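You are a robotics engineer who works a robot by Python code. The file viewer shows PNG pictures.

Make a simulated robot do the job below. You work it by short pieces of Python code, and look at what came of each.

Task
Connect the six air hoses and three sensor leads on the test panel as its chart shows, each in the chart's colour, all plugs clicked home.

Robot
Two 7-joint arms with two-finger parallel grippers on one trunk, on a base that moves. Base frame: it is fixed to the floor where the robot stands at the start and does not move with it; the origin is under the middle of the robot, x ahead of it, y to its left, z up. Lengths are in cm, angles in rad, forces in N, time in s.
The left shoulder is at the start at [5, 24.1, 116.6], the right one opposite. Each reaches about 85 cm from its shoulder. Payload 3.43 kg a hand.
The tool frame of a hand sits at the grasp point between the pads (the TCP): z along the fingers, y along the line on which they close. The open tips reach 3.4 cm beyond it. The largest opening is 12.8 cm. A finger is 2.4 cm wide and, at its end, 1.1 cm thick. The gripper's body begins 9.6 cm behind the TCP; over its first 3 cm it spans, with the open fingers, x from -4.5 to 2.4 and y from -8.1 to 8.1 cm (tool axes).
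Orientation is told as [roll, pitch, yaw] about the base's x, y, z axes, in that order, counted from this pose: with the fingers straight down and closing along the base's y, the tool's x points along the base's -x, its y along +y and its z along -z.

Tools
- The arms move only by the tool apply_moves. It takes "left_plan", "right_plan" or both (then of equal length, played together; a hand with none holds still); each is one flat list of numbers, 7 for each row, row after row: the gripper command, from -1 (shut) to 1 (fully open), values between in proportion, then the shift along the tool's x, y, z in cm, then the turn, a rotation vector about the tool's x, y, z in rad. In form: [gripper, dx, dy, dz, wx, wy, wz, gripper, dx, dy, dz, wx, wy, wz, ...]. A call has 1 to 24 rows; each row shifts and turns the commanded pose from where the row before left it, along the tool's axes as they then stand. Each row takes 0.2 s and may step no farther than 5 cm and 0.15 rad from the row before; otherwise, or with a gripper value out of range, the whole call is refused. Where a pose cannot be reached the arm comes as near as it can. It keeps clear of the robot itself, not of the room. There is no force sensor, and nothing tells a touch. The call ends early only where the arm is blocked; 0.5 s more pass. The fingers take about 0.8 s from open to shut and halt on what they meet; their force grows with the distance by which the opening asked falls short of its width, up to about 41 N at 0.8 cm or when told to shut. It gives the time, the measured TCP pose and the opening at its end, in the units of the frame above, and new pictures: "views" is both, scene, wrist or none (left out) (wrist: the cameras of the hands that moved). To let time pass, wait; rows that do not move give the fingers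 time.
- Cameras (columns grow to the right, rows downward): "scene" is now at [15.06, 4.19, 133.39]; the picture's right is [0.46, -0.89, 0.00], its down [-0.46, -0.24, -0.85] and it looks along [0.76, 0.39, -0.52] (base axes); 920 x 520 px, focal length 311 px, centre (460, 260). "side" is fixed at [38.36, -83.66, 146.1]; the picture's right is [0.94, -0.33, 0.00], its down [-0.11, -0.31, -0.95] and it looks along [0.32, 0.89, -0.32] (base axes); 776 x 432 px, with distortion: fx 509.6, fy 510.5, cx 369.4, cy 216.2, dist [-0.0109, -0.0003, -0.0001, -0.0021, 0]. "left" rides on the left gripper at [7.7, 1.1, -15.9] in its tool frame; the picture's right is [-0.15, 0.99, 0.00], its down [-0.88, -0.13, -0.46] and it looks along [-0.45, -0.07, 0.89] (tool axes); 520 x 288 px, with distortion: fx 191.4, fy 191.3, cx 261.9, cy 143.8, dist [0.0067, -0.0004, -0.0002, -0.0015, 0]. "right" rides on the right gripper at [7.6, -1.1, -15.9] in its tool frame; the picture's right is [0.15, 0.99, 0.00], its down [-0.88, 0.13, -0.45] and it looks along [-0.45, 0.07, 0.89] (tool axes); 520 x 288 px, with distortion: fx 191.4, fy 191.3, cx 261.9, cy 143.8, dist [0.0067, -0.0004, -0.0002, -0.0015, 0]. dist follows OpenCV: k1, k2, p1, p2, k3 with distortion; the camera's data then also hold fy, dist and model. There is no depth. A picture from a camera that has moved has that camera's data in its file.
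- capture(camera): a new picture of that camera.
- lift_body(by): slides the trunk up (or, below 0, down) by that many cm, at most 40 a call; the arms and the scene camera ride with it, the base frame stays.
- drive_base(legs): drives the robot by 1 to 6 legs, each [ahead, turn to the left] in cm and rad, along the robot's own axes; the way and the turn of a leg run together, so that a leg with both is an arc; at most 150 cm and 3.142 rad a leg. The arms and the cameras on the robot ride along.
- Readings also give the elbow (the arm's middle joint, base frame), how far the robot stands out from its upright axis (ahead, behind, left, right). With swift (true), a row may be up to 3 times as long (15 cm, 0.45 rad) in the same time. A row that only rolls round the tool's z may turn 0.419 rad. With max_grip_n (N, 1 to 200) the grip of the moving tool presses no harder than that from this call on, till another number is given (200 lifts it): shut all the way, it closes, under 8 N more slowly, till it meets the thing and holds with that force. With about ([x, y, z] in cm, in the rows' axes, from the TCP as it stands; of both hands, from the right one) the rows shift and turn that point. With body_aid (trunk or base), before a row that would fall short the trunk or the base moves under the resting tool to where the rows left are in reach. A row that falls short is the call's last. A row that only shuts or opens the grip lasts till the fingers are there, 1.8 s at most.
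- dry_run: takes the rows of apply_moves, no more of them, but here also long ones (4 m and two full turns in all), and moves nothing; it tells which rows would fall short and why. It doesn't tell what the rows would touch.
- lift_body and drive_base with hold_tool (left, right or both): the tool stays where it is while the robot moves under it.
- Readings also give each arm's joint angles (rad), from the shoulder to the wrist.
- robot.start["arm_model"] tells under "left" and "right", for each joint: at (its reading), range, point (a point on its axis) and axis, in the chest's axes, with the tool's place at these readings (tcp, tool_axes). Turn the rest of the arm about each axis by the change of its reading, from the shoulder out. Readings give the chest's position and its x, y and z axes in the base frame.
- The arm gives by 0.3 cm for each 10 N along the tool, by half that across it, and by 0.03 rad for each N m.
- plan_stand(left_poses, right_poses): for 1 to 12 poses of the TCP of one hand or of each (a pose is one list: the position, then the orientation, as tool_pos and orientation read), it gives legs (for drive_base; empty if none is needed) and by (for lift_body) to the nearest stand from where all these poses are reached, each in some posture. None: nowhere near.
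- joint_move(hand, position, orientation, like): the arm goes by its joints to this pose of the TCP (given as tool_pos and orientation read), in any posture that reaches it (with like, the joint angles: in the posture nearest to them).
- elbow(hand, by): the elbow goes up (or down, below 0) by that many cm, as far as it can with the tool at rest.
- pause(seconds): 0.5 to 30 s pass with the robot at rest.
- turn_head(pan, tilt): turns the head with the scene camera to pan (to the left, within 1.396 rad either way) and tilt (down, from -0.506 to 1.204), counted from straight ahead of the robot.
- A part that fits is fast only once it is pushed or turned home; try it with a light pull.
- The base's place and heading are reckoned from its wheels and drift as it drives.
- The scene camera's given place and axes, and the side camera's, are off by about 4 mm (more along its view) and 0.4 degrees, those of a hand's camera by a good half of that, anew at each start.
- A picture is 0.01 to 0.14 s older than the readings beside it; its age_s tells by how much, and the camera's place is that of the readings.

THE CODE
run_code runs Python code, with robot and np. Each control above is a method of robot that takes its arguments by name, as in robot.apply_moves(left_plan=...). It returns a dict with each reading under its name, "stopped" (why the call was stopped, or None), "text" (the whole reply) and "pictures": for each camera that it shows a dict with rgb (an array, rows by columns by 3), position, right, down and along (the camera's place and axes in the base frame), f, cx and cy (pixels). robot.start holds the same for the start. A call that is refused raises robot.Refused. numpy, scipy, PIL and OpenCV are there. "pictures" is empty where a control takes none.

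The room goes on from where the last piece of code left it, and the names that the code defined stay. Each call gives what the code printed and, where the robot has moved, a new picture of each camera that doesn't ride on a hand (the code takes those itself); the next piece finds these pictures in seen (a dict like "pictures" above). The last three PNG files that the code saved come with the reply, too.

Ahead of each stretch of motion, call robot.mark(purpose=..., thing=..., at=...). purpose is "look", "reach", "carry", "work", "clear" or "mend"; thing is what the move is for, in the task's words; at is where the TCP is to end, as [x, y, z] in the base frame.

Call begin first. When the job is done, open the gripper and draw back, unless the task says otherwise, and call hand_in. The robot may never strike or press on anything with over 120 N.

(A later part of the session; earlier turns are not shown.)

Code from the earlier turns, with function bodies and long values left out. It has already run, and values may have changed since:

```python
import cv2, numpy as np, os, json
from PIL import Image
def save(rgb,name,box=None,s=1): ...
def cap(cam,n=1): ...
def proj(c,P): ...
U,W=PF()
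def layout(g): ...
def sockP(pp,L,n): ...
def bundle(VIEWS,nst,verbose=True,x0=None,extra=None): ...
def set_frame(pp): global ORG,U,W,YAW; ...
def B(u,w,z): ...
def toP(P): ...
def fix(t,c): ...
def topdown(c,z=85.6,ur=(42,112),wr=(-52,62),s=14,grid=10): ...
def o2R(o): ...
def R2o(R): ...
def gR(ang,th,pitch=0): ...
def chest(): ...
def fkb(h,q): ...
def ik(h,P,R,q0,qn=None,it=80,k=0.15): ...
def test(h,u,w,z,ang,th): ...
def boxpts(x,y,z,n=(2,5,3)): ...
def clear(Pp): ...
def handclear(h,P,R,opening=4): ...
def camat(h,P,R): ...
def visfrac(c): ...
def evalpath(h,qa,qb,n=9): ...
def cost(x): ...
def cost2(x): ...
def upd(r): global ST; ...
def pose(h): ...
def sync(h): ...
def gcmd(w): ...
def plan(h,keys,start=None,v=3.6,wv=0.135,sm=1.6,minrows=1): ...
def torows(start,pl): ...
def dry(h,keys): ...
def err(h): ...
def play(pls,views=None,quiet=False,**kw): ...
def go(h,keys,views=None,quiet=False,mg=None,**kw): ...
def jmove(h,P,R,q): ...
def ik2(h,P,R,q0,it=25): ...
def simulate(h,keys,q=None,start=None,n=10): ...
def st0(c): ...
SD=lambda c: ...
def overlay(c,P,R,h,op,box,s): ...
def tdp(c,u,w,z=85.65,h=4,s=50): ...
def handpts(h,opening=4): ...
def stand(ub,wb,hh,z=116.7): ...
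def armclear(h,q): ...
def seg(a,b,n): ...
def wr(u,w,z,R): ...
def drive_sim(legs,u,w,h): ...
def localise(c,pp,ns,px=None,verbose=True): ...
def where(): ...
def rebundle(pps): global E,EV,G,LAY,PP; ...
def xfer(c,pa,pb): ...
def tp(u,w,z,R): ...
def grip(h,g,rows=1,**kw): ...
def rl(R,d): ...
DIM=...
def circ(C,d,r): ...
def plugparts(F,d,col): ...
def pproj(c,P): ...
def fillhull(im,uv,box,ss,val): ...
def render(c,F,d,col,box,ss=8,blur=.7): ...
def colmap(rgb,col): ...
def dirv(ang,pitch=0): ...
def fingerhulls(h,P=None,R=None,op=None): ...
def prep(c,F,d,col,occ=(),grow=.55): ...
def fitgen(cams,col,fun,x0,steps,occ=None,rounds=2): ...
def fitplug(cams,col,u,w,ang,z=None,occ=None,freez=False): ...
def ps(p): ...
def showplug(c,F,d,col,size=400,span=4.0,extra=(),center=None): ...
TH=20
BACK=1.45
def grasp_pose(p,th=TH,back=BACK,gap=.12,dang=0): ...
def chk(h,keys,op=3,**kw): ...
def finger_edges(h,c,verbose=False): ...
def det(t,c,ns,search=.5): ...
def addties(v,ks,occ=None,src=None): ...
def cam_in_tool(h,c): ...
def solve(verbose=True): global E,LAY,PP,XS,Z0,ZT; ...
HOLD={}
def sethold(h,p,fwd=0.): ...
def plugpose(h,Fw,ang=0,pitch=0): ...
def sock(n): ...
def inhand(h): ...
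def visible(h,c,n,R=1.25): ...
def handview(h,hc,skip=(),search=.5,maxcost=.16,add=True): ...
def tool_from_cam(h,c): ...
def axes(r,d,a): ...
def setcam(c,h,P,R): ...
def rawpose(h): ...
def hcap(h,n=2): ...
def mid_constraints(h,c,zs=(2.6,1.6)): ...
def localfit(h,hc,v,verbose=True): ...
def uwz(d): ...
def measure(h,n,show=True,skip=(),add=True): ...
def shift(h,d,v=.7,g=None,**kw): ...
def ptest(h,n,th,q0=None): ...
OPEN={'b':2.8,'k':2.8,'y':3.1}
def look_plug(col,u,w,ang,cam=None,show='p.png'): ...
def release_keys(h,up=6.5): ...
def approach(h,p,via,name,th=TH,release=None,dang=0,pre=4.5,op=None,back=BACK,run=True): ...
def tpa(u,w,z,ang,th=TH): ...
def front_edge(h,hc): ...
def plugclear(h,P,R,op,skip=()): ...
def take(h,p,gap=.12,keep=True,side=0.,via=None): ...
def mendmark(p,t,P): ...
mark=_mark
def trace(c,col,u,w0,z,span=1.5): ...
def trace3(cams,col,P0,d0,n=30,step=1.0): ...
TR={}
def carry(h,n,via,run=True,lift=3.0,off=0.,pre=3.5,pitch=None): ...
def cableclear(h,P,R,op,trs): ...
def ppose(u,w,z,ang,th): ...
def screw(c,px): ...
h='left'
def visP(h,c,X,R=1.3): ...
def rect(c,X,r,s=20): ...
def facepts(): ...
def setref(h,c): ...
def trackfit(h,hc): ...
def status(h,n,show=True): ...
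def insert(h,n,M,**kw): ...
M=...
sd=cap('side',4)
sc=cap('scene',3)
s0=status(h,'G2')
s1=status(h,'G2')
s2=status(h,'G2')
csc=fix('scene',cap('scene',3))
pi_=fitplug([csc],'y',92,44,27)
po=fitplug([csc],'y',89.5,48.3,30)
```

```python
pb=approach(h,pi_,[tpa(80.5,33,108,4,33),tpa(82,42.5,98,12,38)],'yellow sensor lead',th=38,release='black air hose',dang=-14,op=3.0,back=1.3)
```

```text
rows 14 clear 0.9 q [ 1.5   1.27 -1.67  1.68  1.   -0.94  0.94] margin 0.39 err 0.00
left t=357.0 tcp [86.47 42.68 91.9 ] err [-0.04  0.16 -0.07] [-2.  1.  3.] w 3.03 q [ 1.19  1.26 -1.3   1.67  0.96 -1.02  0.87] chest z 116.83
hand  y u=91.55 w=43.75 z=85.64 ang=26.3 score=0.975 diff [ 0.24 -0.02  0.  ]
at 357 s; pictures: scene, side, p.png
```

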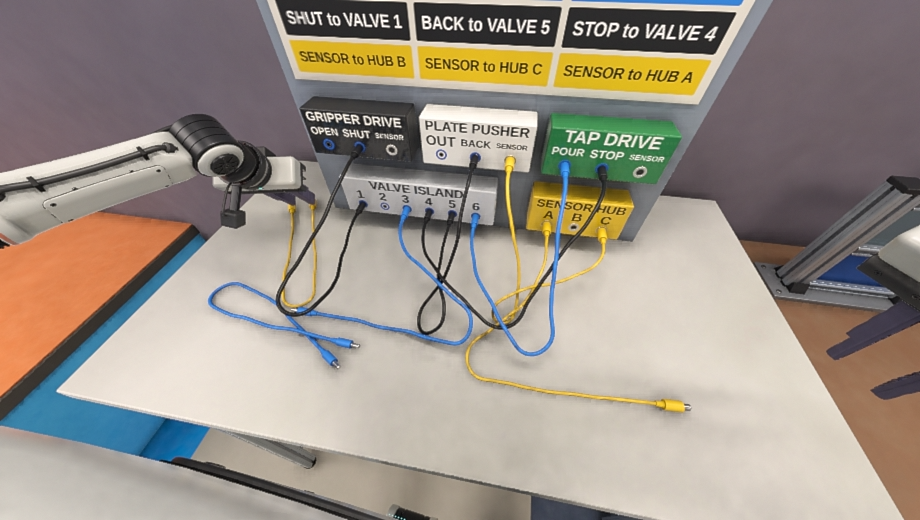

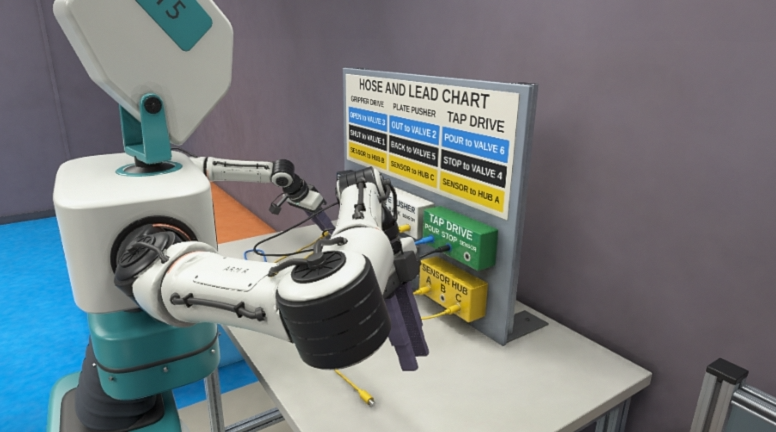

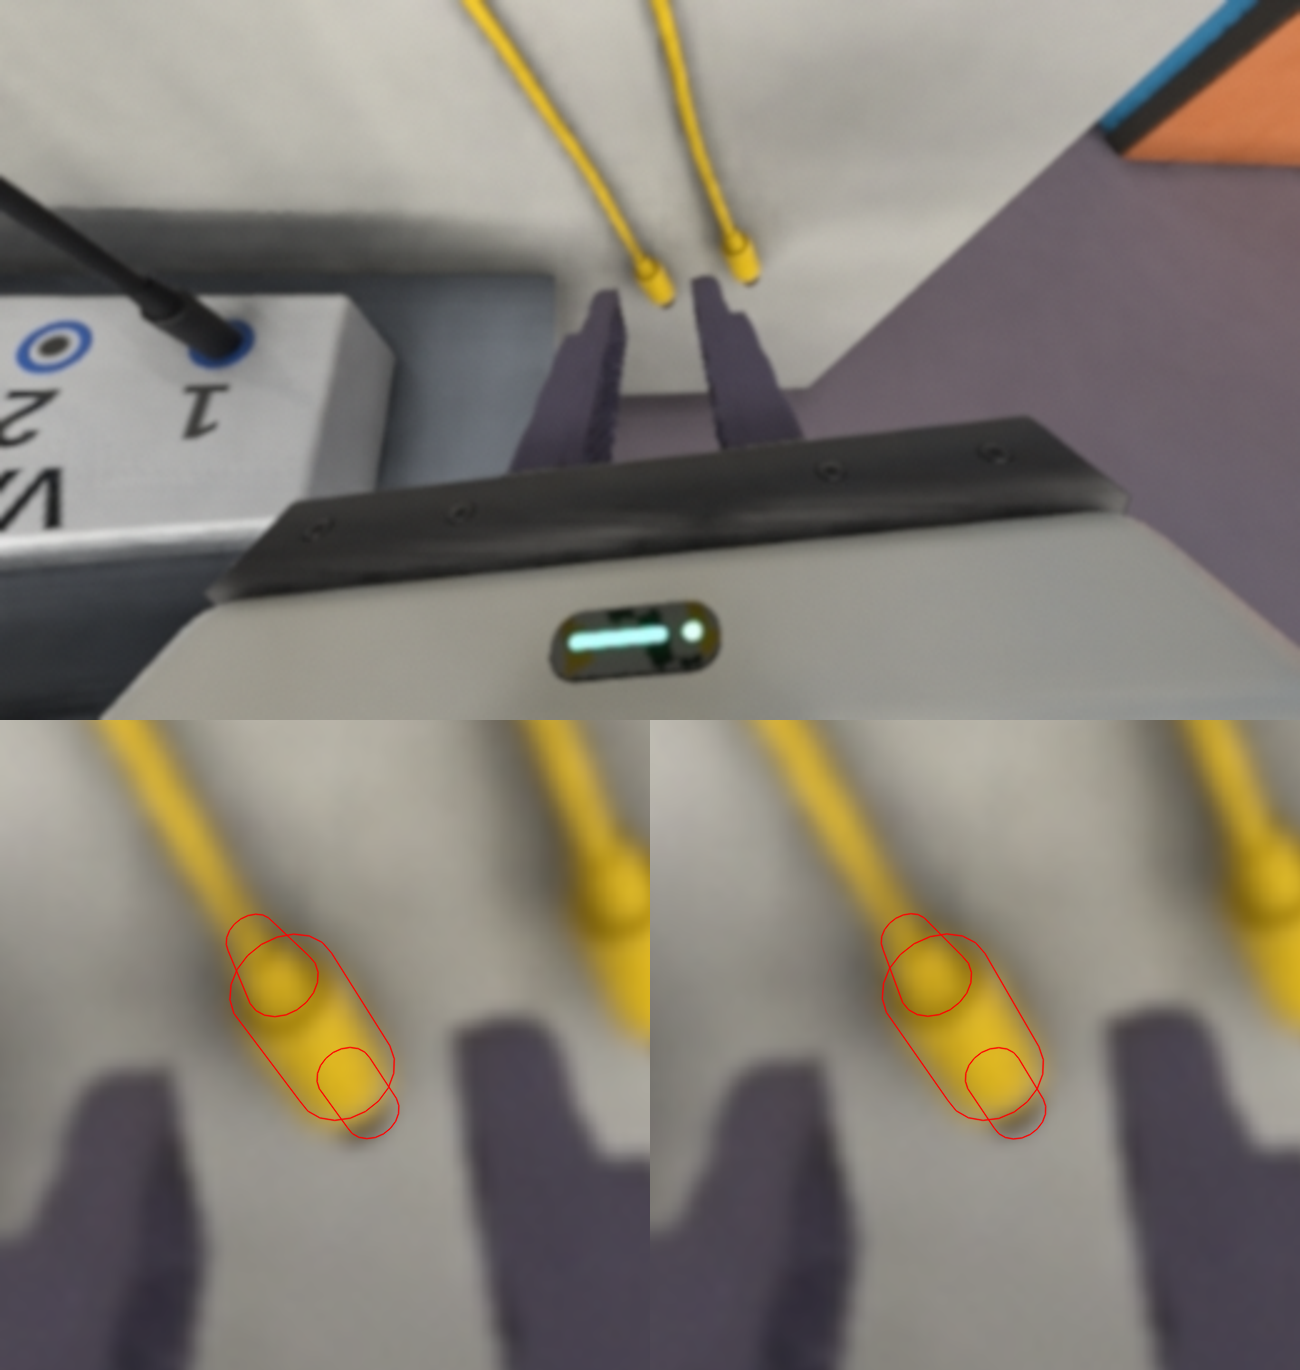

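```python
pb['dang']=-12;pb['back']=1.25
if take(h,pb,gap=.08):
    M=carry(h,'G3',[(87,42.5,95,12),(80,38.5,106,3),(77.5,28,109,-4),(78,21.5,106,0)],lift=2)
    sc=cap('scene',2);csc=fix('scene',sc);save(topdown(csc,ur=(42,108),wr=(0,62),s=20,grid=5),'top.png')
```

```text
height error before closing 0.01
left t=359.2 tcp [89.41 43.18 88.44] err [-0.06 -0.03  0.05] [3. 2. 2.] w 1.28 q [ 1.15  1.16 -1.31  1.49  0.93 -0.93  0.84] chest z 116.83
hold [-0.98  0.    4.25] front edge -0.21 height error 0.01
at 359 s; pictures: scene, side, g.png
```

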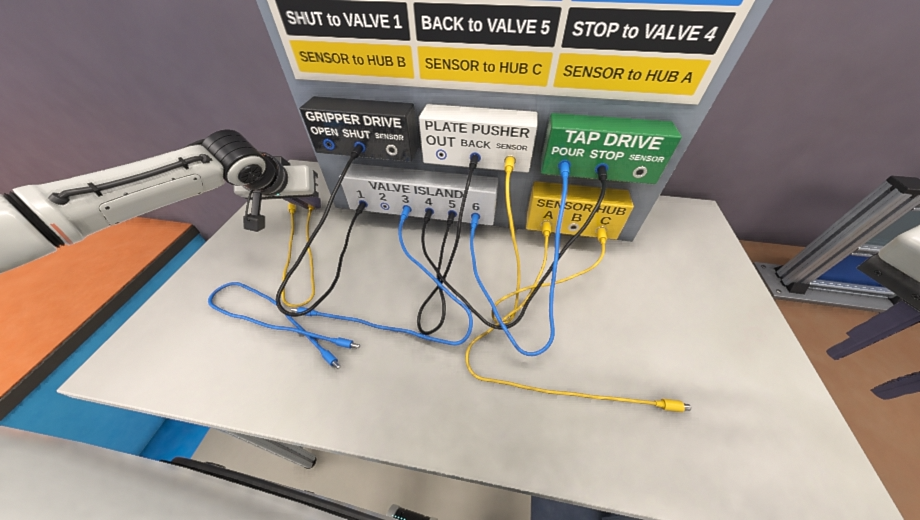

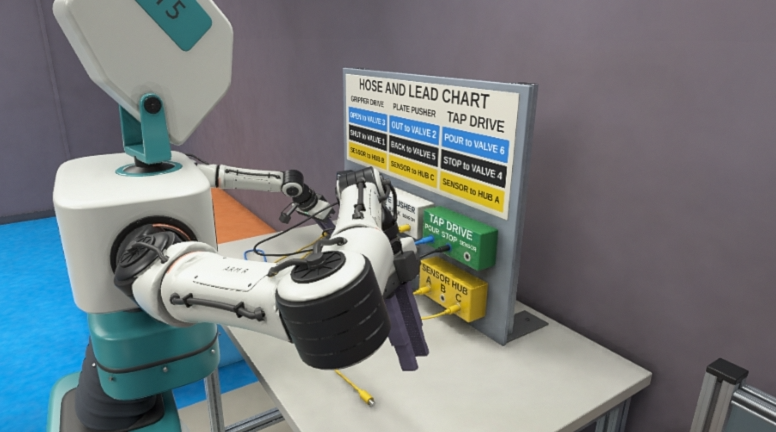

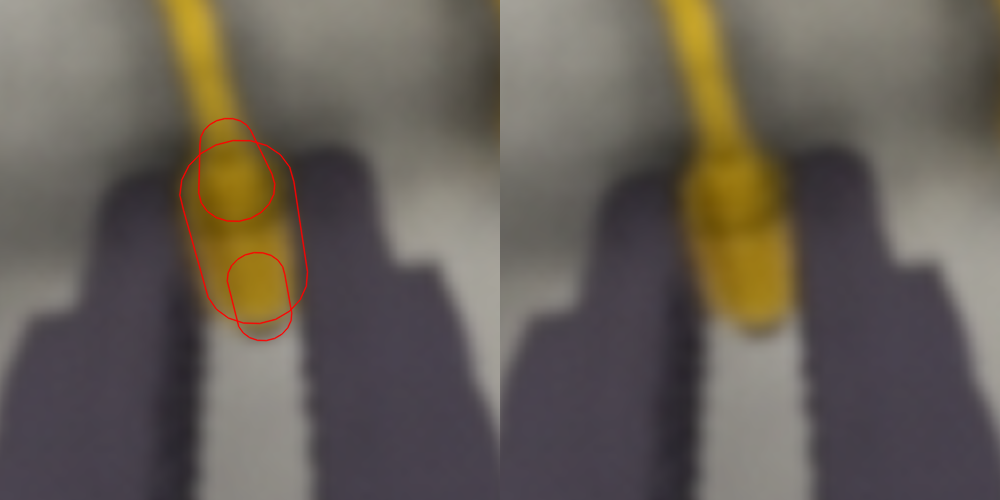

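```python
import inspect
print(DIM,OPEN,BACK,TH)
cs=cap('scene');save(cs['rgb'],'s.png',s=2)
hc=hcap('left');save(hc['rgb'],'h.png',s=3)
```

```text
{'b': {'r': 0.6, 'L': 2.4, 'pr': 0.3, 'pl': 1.4, 'r2': 0.45, 'r3': 0.33, 'cr': 0.3}, 'k': {'r': 0.6, 'L': 2.4, 'pr': 0.3, 'pl': 1.4, 'r2': 0.45, 'r3': 0.33, 'cr': 0.3}, 'y': {'r': 0.75, 'L': 2.4, 'pr': 0.42, 'pl': 1.2, 'r2': 0.5, 'r3': 0.33, 'cr': 0.25}} {'b': 2.8, 'k': 2.8, 'y': 3.1} 1.45 20
at 359 s; pictures: s.png, h.png
```

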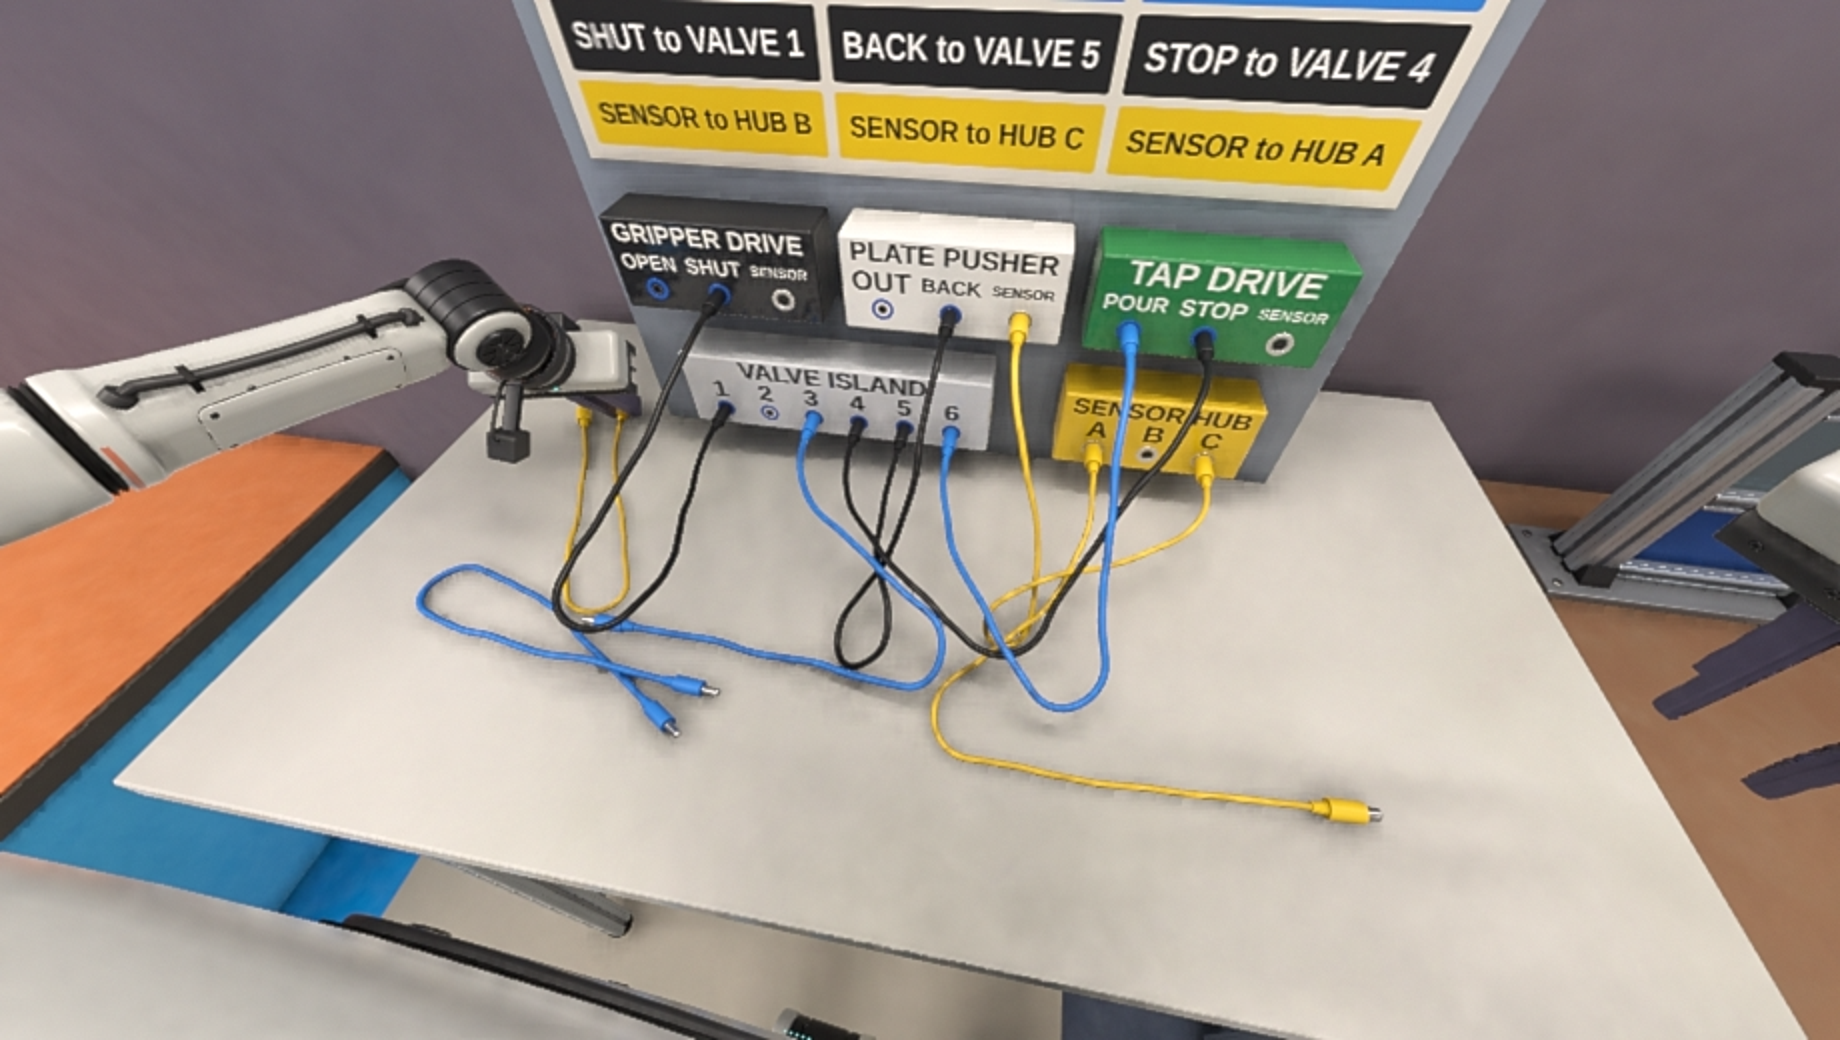

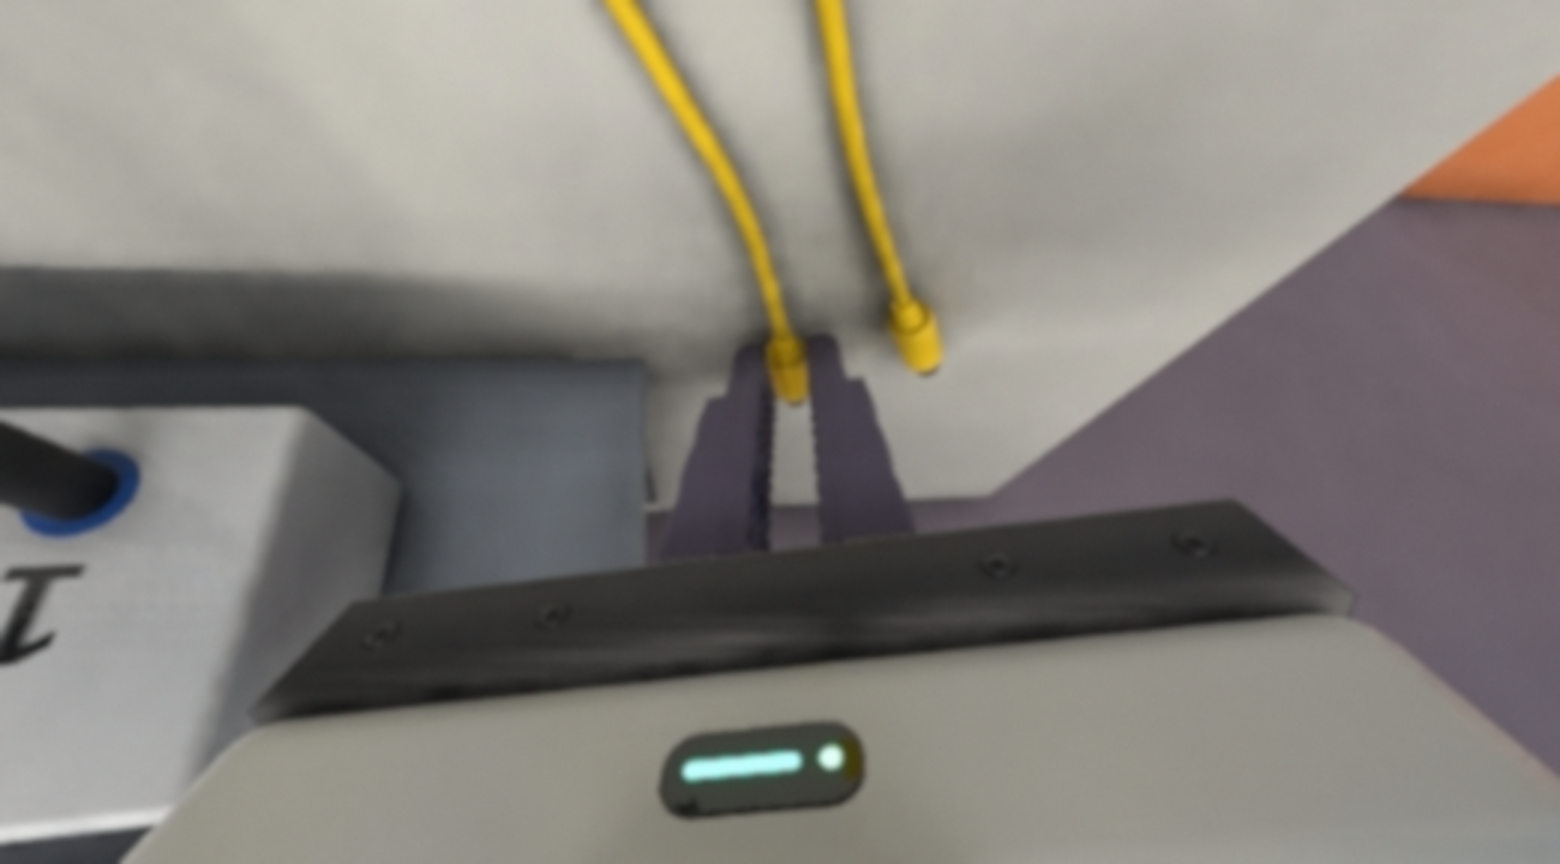

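```python
M=carry(h,'G3',[(87,42.5,95,12),(80,38.5,106,3),(77.5,28,109,-4),(78,21.5,106,0)],lift=2)
```

```text
plugs (3.3, 'G2') at the end (3.0, 'G2')
rows 18 clear 1.6 q [ 1.63  0.97 -1.35  2.03  1.12 -1.5   1.11] margin 0.27 err 0.00
left t=363.2 tcp [ 80.98  19.93 106.75] err [-0.08  0.13  0.05] [1. 3. 2.] w 1.34 q [ 1.5   0.95 -1.19  2.03  1.08 -1.58  1.07] chest z 116.81
G1 0.04 [ 0.09 -0.01] | P1 0.01 [0.03 0.05] | V2 0.03 [ 0.04 -0.  ] | HB 0.01 [0.43 0.27]
local [-0.15  0.   -0.05 -0.9   7.53 -2.14] res px 0.08
tip-socket [-1.16  0.08  0.11] dir [ 1.    0.01 -0.  ] | by readings [-1.12  0.07  0.06] | by cmd [-1.  0.  0.]
at 364 s; pictures: scene, side, m.png
```

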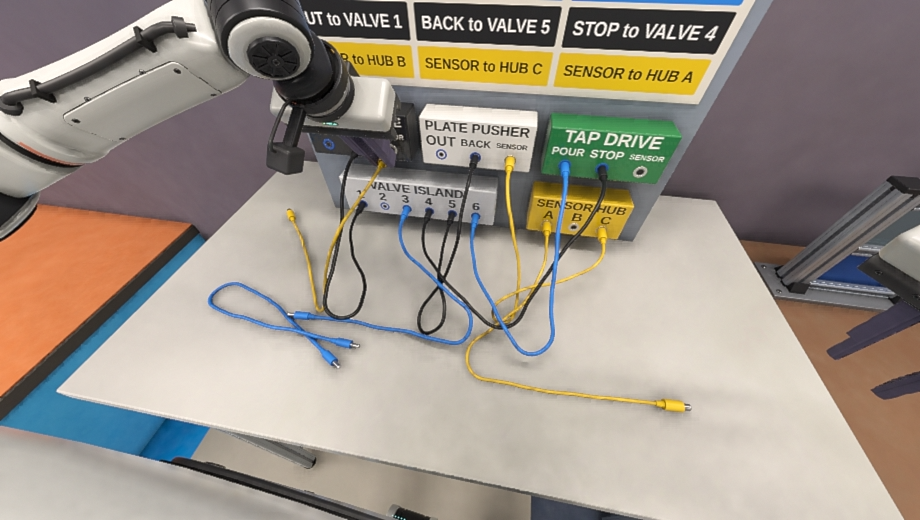

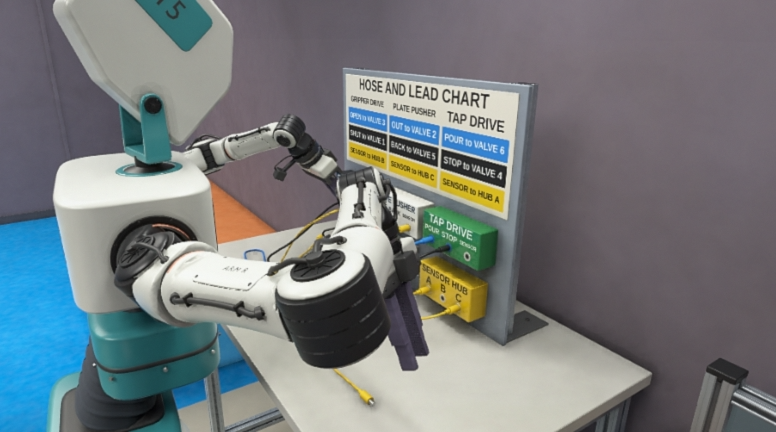

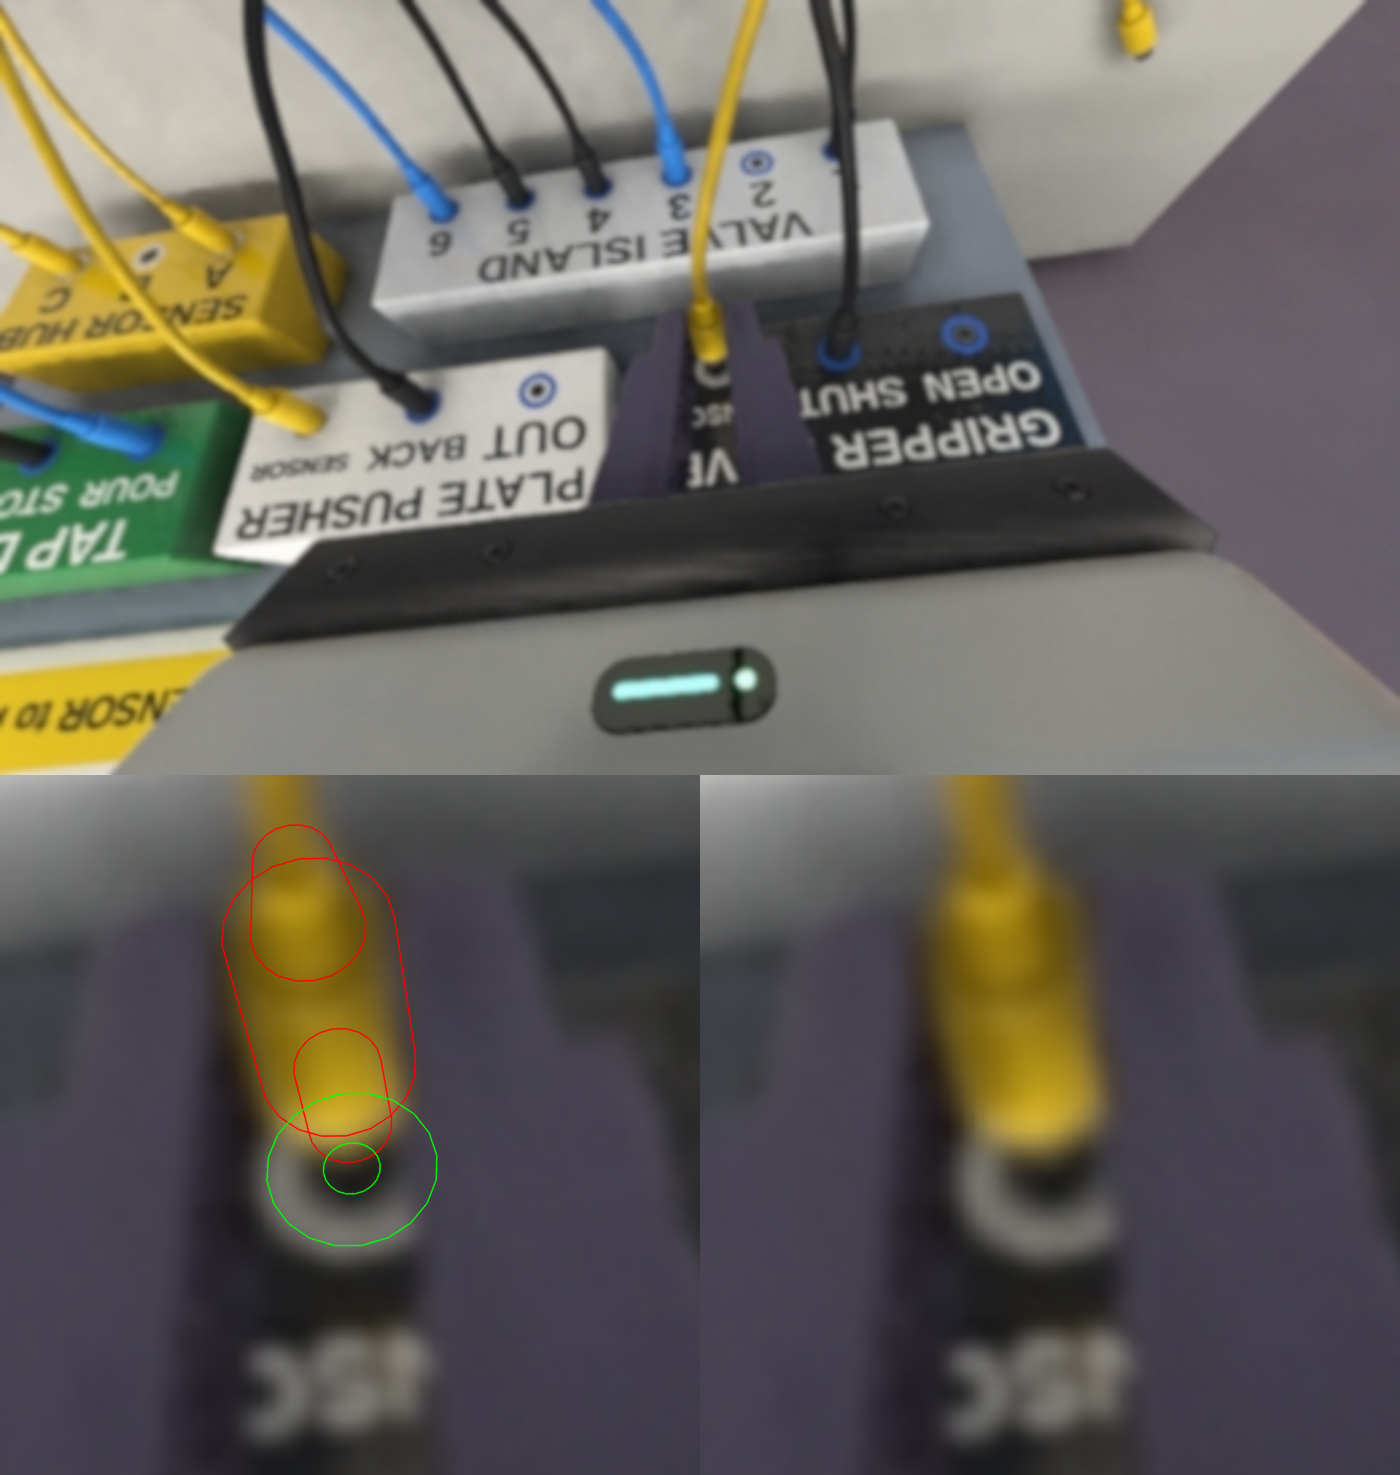

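```python
HOLD[h]['F']=HOLD[h]['F']+HOLD[h]['d']*.22
M=measure(h,'G3',show=False,add=False)
ok=insert(h,'G3',M,dz=-.03)
```

```text
G1 0.04 [ 0.09 -0.01] | P1 0.01 [0.02 0.05] | V2 0.03 [ 0.03 -0.01] | HB 0.02 [0.4  0.27]
local [-0.15  0.   -0.06 -0.87  7.32 -2.24] res px 0.06
tip-socket [-0.94  0.07  0.11] dir [ 1.    0.01 -0.  ] | by readings [-0.9   0.06  0.07] | by cmd [-0.78  0.    0.  ]
ref patches 38
G1 0.01 [ 0.07 -0.09] | P1 0.01 [-0.04 -0.01] | V2 0.04 [-0.01 -0.11] | HB 0.02 [0.16 0.15]
F-socket seen [ 0.19  0.02 -0.08] read [ 0.28  0.03 -0.09] cmd [ 1.06 -0.07 -0.14] rot err [-2. 17.  5.]
G1 0.02 [ 0.12 -0.05] | P1 0.01 [-0.01  0.03] | V2 0.02 [ 0.04 -0.1 ] | HB 0.02 [0.15 0.14]
F-socket seen [ 0.17  0.03 -0.08] read [ 0.28 -0.   -0.13] cmd [-0.11 -0.07 -0.14] rot err [-3. -5.  0.]
G3 HOME AND HOLDS width 1.34
at 366 s; pictures: scene, side, i.png
```

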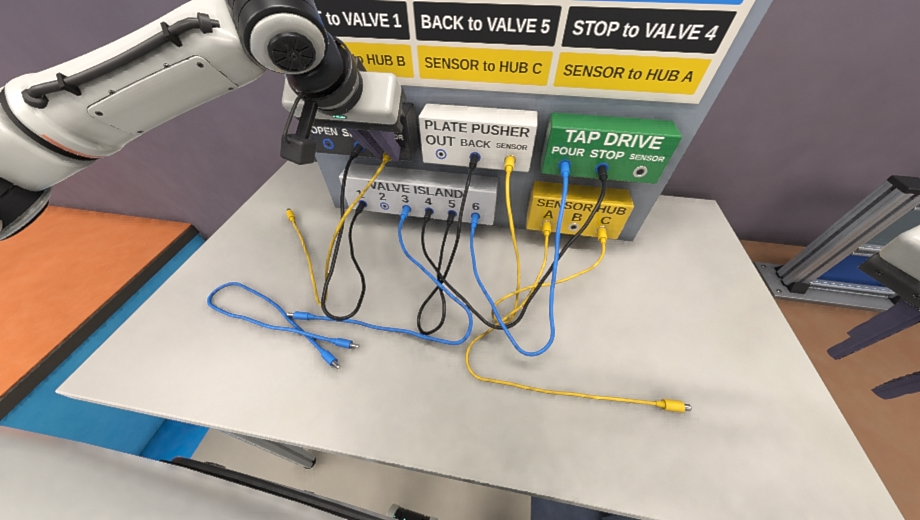

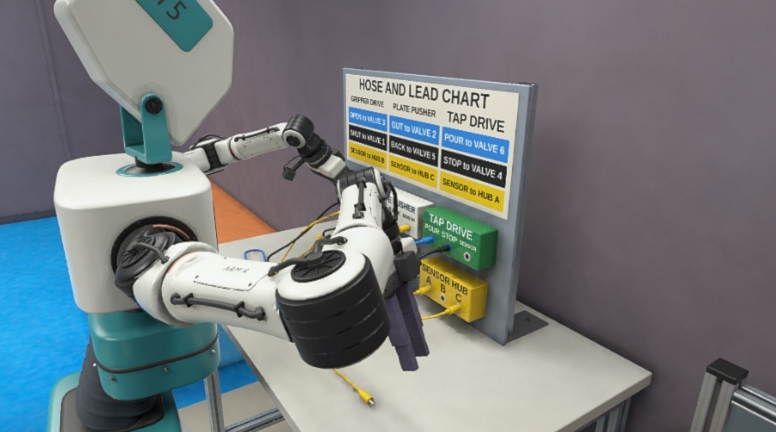

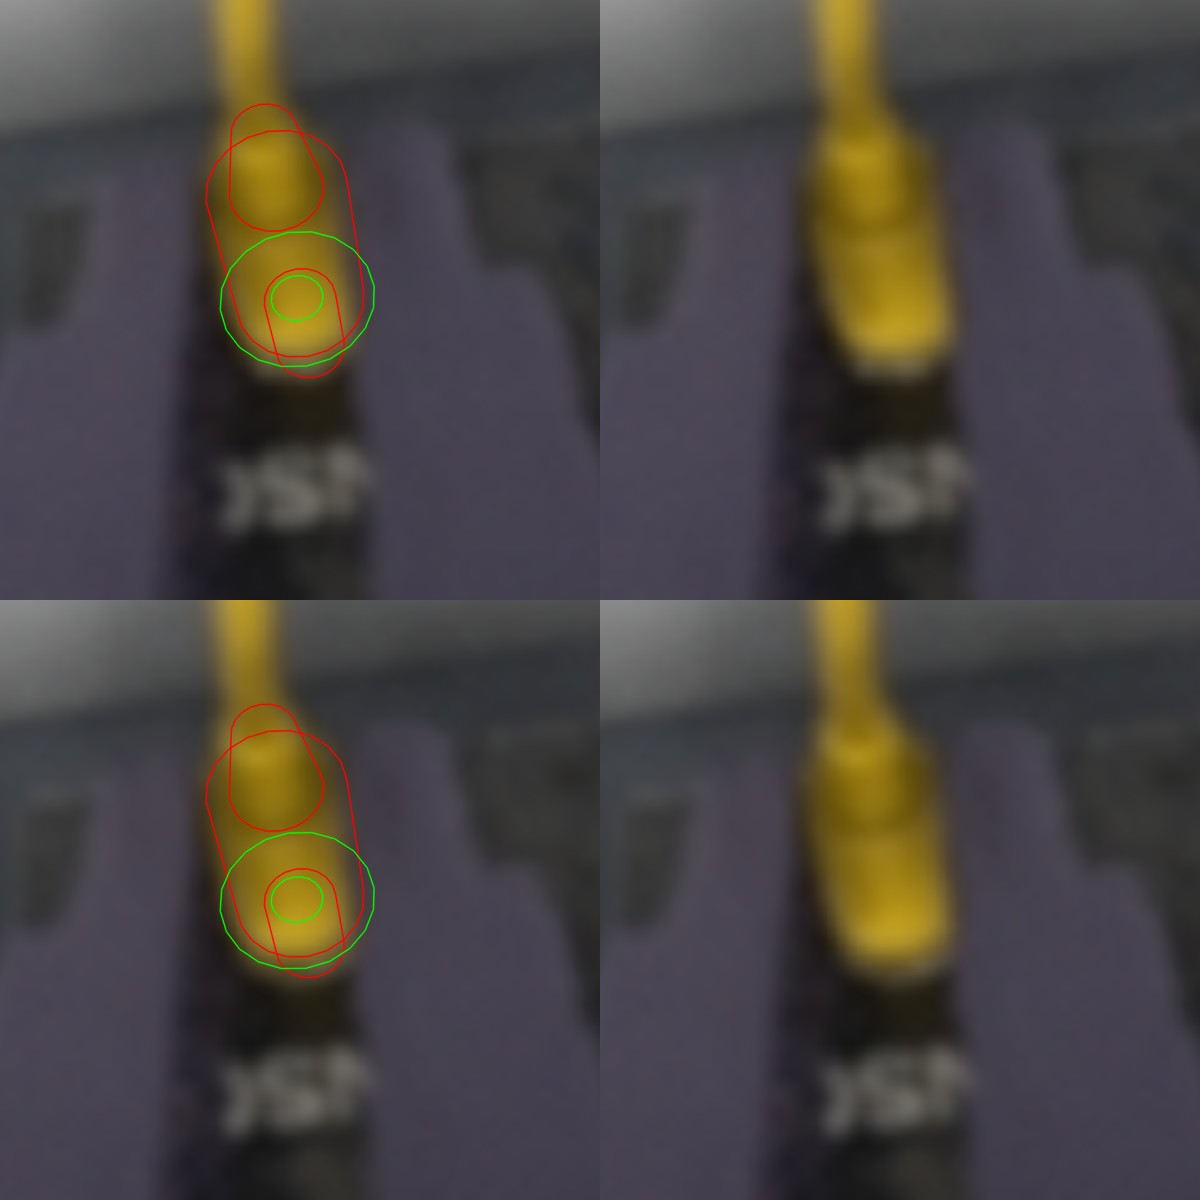

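```python
csc=fix('scene',cap('scene',2))
save(topdown(csc,ur=(44,98),wr=(-40,60),s=18),'t.png')
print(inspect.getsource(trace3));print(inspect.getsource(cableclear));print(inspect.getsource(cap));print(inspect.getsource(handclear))
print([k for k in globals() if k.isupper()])
```

```text
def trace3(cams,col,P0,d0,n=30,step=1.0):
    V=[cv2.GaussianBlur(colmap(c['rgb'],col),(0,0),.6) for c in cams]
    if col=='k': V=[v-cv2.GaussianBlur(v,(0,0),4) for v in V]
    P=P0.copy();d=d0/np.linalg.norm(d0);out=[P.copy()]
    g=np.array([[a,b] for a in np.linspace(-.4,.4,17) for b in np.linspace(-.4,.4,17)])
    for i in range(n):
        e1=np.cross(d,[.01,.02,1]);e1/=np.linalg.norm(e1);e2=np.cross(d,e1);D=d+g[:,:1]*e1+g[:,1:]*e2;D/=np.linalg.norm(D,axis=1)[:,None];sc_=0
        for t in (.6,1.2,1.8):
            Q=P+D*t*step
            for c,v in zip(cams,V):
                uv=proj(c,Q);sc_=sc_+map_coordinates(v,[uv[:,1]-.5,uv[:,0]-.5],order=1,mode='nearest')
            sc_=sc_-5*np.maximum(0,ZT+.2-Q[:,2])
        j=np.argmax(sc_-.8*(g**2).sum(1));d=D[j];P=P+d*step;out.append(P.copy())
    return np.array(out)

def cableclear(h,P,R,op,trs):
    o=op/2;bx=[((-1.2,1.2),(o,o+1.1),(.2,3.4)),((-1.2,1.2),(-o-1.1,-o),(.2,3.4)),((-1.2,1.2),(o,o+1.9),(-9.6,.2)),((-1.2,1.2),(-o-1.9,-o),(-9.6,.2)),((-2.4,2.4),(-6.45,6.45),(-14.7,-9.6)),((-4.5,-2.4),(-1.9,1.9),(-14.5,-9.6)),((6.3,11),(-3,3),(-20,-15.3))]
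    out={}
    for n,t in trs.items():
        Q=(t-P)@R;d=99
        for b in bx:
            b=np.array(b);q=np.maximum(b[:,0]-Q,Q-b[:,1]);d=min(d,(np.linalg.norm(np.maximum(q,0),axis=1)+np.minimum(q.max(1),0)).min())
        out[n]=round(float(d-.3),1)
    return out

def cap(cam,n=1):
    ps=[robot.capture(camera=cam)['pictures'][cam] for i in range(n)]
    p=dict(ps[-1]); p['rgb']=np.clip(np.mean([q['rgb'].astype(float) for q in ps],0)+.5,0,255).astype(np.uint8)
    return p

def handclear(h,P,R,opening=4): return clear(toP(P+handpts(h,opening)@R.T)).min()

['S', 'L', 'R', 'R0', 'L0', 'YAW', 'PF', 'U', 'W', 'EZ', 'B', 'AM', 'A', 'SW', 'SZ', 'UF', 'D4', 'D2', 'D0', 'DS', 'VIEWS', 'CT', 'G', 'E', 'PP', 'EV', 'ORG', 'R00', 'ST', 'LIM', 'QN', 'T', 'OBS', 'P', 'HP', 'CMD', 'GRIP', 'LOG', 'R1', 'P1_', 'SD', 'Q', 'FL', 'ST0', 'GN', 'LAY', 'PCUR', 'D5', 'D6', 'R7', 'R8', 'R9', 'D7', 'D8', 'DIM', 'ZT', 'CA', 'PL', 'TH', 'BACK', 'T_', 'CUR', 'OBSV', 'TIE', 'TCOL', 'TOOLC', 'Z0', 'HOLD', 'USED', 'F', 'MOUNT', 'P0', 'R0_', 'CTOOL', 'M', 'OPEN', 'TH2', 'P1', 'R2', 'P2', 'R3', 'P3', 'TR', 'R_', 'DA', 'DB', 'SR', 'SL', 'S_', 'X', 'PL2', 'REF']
at 366 s; pictures: t.png
```

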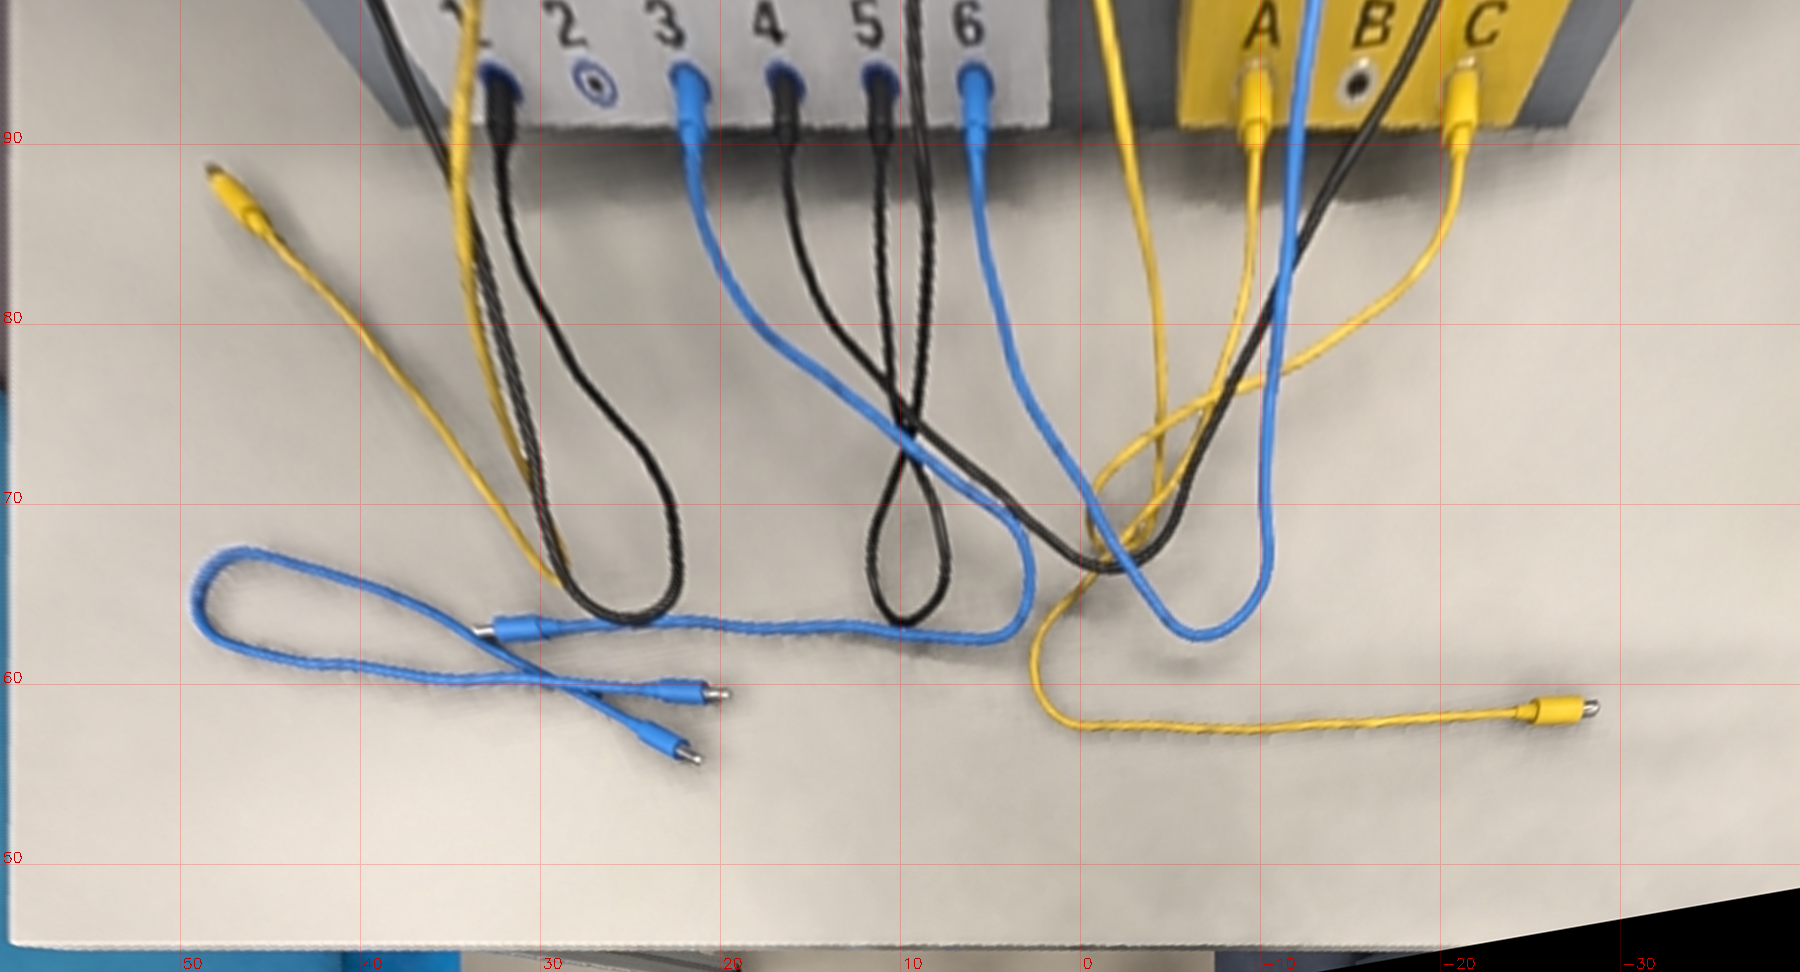

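```python
pY=look_plug('y',87.8,47.6,38,cam=csc)
print({k:np.shape(v) for k,v in TR.items()})
for k,v in TR.items(): print(k, toP(v)[::3].round(1).tolist())
```

```text
scene y u=86.59 w=46.52 z=85.64 ang=42.3 score=0.953
{'HC': (23, 3), 'HA': (27, 3), 'P3': (27, 3), 'P2': (25, 3)}
HC [[82.9, -18.3, 91.5], [80.1, -17.8, 90.5], [77.8, -16.1, 89.8], [76.0, -13.7, 89.6], [74.4, -11.1, 89.4], [73.2, -8.4, 89.4], [72.4, -5.6, 89.1], [70.8, -3.0, 88.9]]
HA [[82.9, -8.3, 91.5], [80.0, -8.3, 90.7], [77.2, -7.9, 89.6], [74.6, -7.0, 88.5], [72.0, -5.8, 87.7], [69.6, -4.1, 86.9], [67.4, -2.3, 86.2], [65.4, -0.2, 85.4], [63.3, 1.8, 85.2]]
P3 [[82.9, 0.0, 104.0], [80.2, -0.2, 102.7], [77.9, -0.8, 100.8], [76.2, -1.7, 98.6], [74.9, -2.6, 96.1], [73.7, -3.5, 93.4], [72.3, -4.0, 90.8], [70.8, -4.1, 88.2], [69.2, -3.7, 85.8]]
P2 [[82.8, 5.7, 104.0], [80.0, 5.5, 104.7], [77.0, 5.4, 105.1], [74.1, 5.7, 104.3], [71.7, 6.1, 102.6], [69.2, 6.6, 101.2], [66.6, 7.4, 99.8], [64.2, 8.3, 98.3], [61.4, 9.2, 98.3]]
at 366 s; pictures: p.png
```

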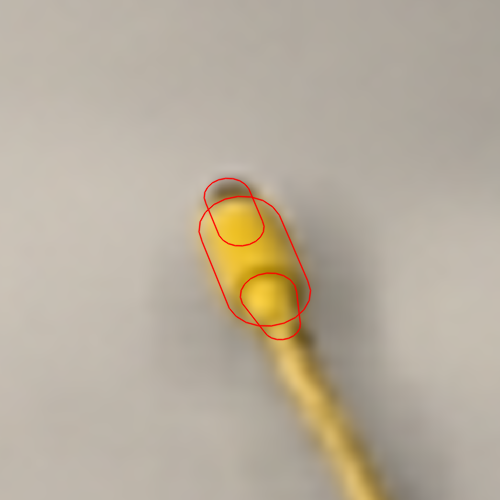

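```python
csd=fix('side',cap('side',2));chr_=fix('right',hcap('right'));chl=fix('left',hcap('left'))
TR2={}
for n,col,cams in [('T1','b',[csc,csd]),('T2','k',[csc,csd])]:
    TR2[n]=trace3(cams,col,sock(n)-U*3.6,-U,n=16)
    print(n,toP(TR2[n])[::2].round(1).tolist())
def drawtr(c,trs,s=3,box=None):
    im=np.array(Image.fromarray(c['rgb']).resize((c['rgb'].shape[1]*s,c['rgb'].shape[0]*s),Image.BICUBIC))
    for t in trs.values():
        for x,y in proj(c,t)*s: cv2.circle(im,(int(x),int(y)),2,(255,0,0),-1)
    return im if box is None else im[box[1]*s:box[3]*s,box[0]*s:box[2]*s]
save(drawtr(csc,TR2,4,(440,120,700,380)),'a.png');save(drawtr(csd,TR2,6,(380,190,520,340)),'b.png');save(chr_['rgb'],'c.png',s=2)
```

```text
T1 [[82.9, -8.8, 104.0], [80.9, -8.7, 103.7], [79.0, -8.4, 103.8], [77.2, -8.0, 104.7], [76.0, -7.7, 106.3], [75.1, -7.3, 108.0], [74.6, -6.8, 109.9], [73.7, -6.3, 111.6], [72.1, -6.0, 112.7]]
T2 [[82.9, -14.5, 104.0], [81.1, -14.1, 103.2], [79.4, -13.7, 102.2], [78.0, -13.0, 101.0], [76.7, -12.1, 99.8], [75.5, -10.8, 98.9], [74.5, -9.9, 97.4], [74.2, -9.4, 95.5], [74.2, -8.9, 93.6]]
at 366 s; pictures: a.png, b.png, c.png
```

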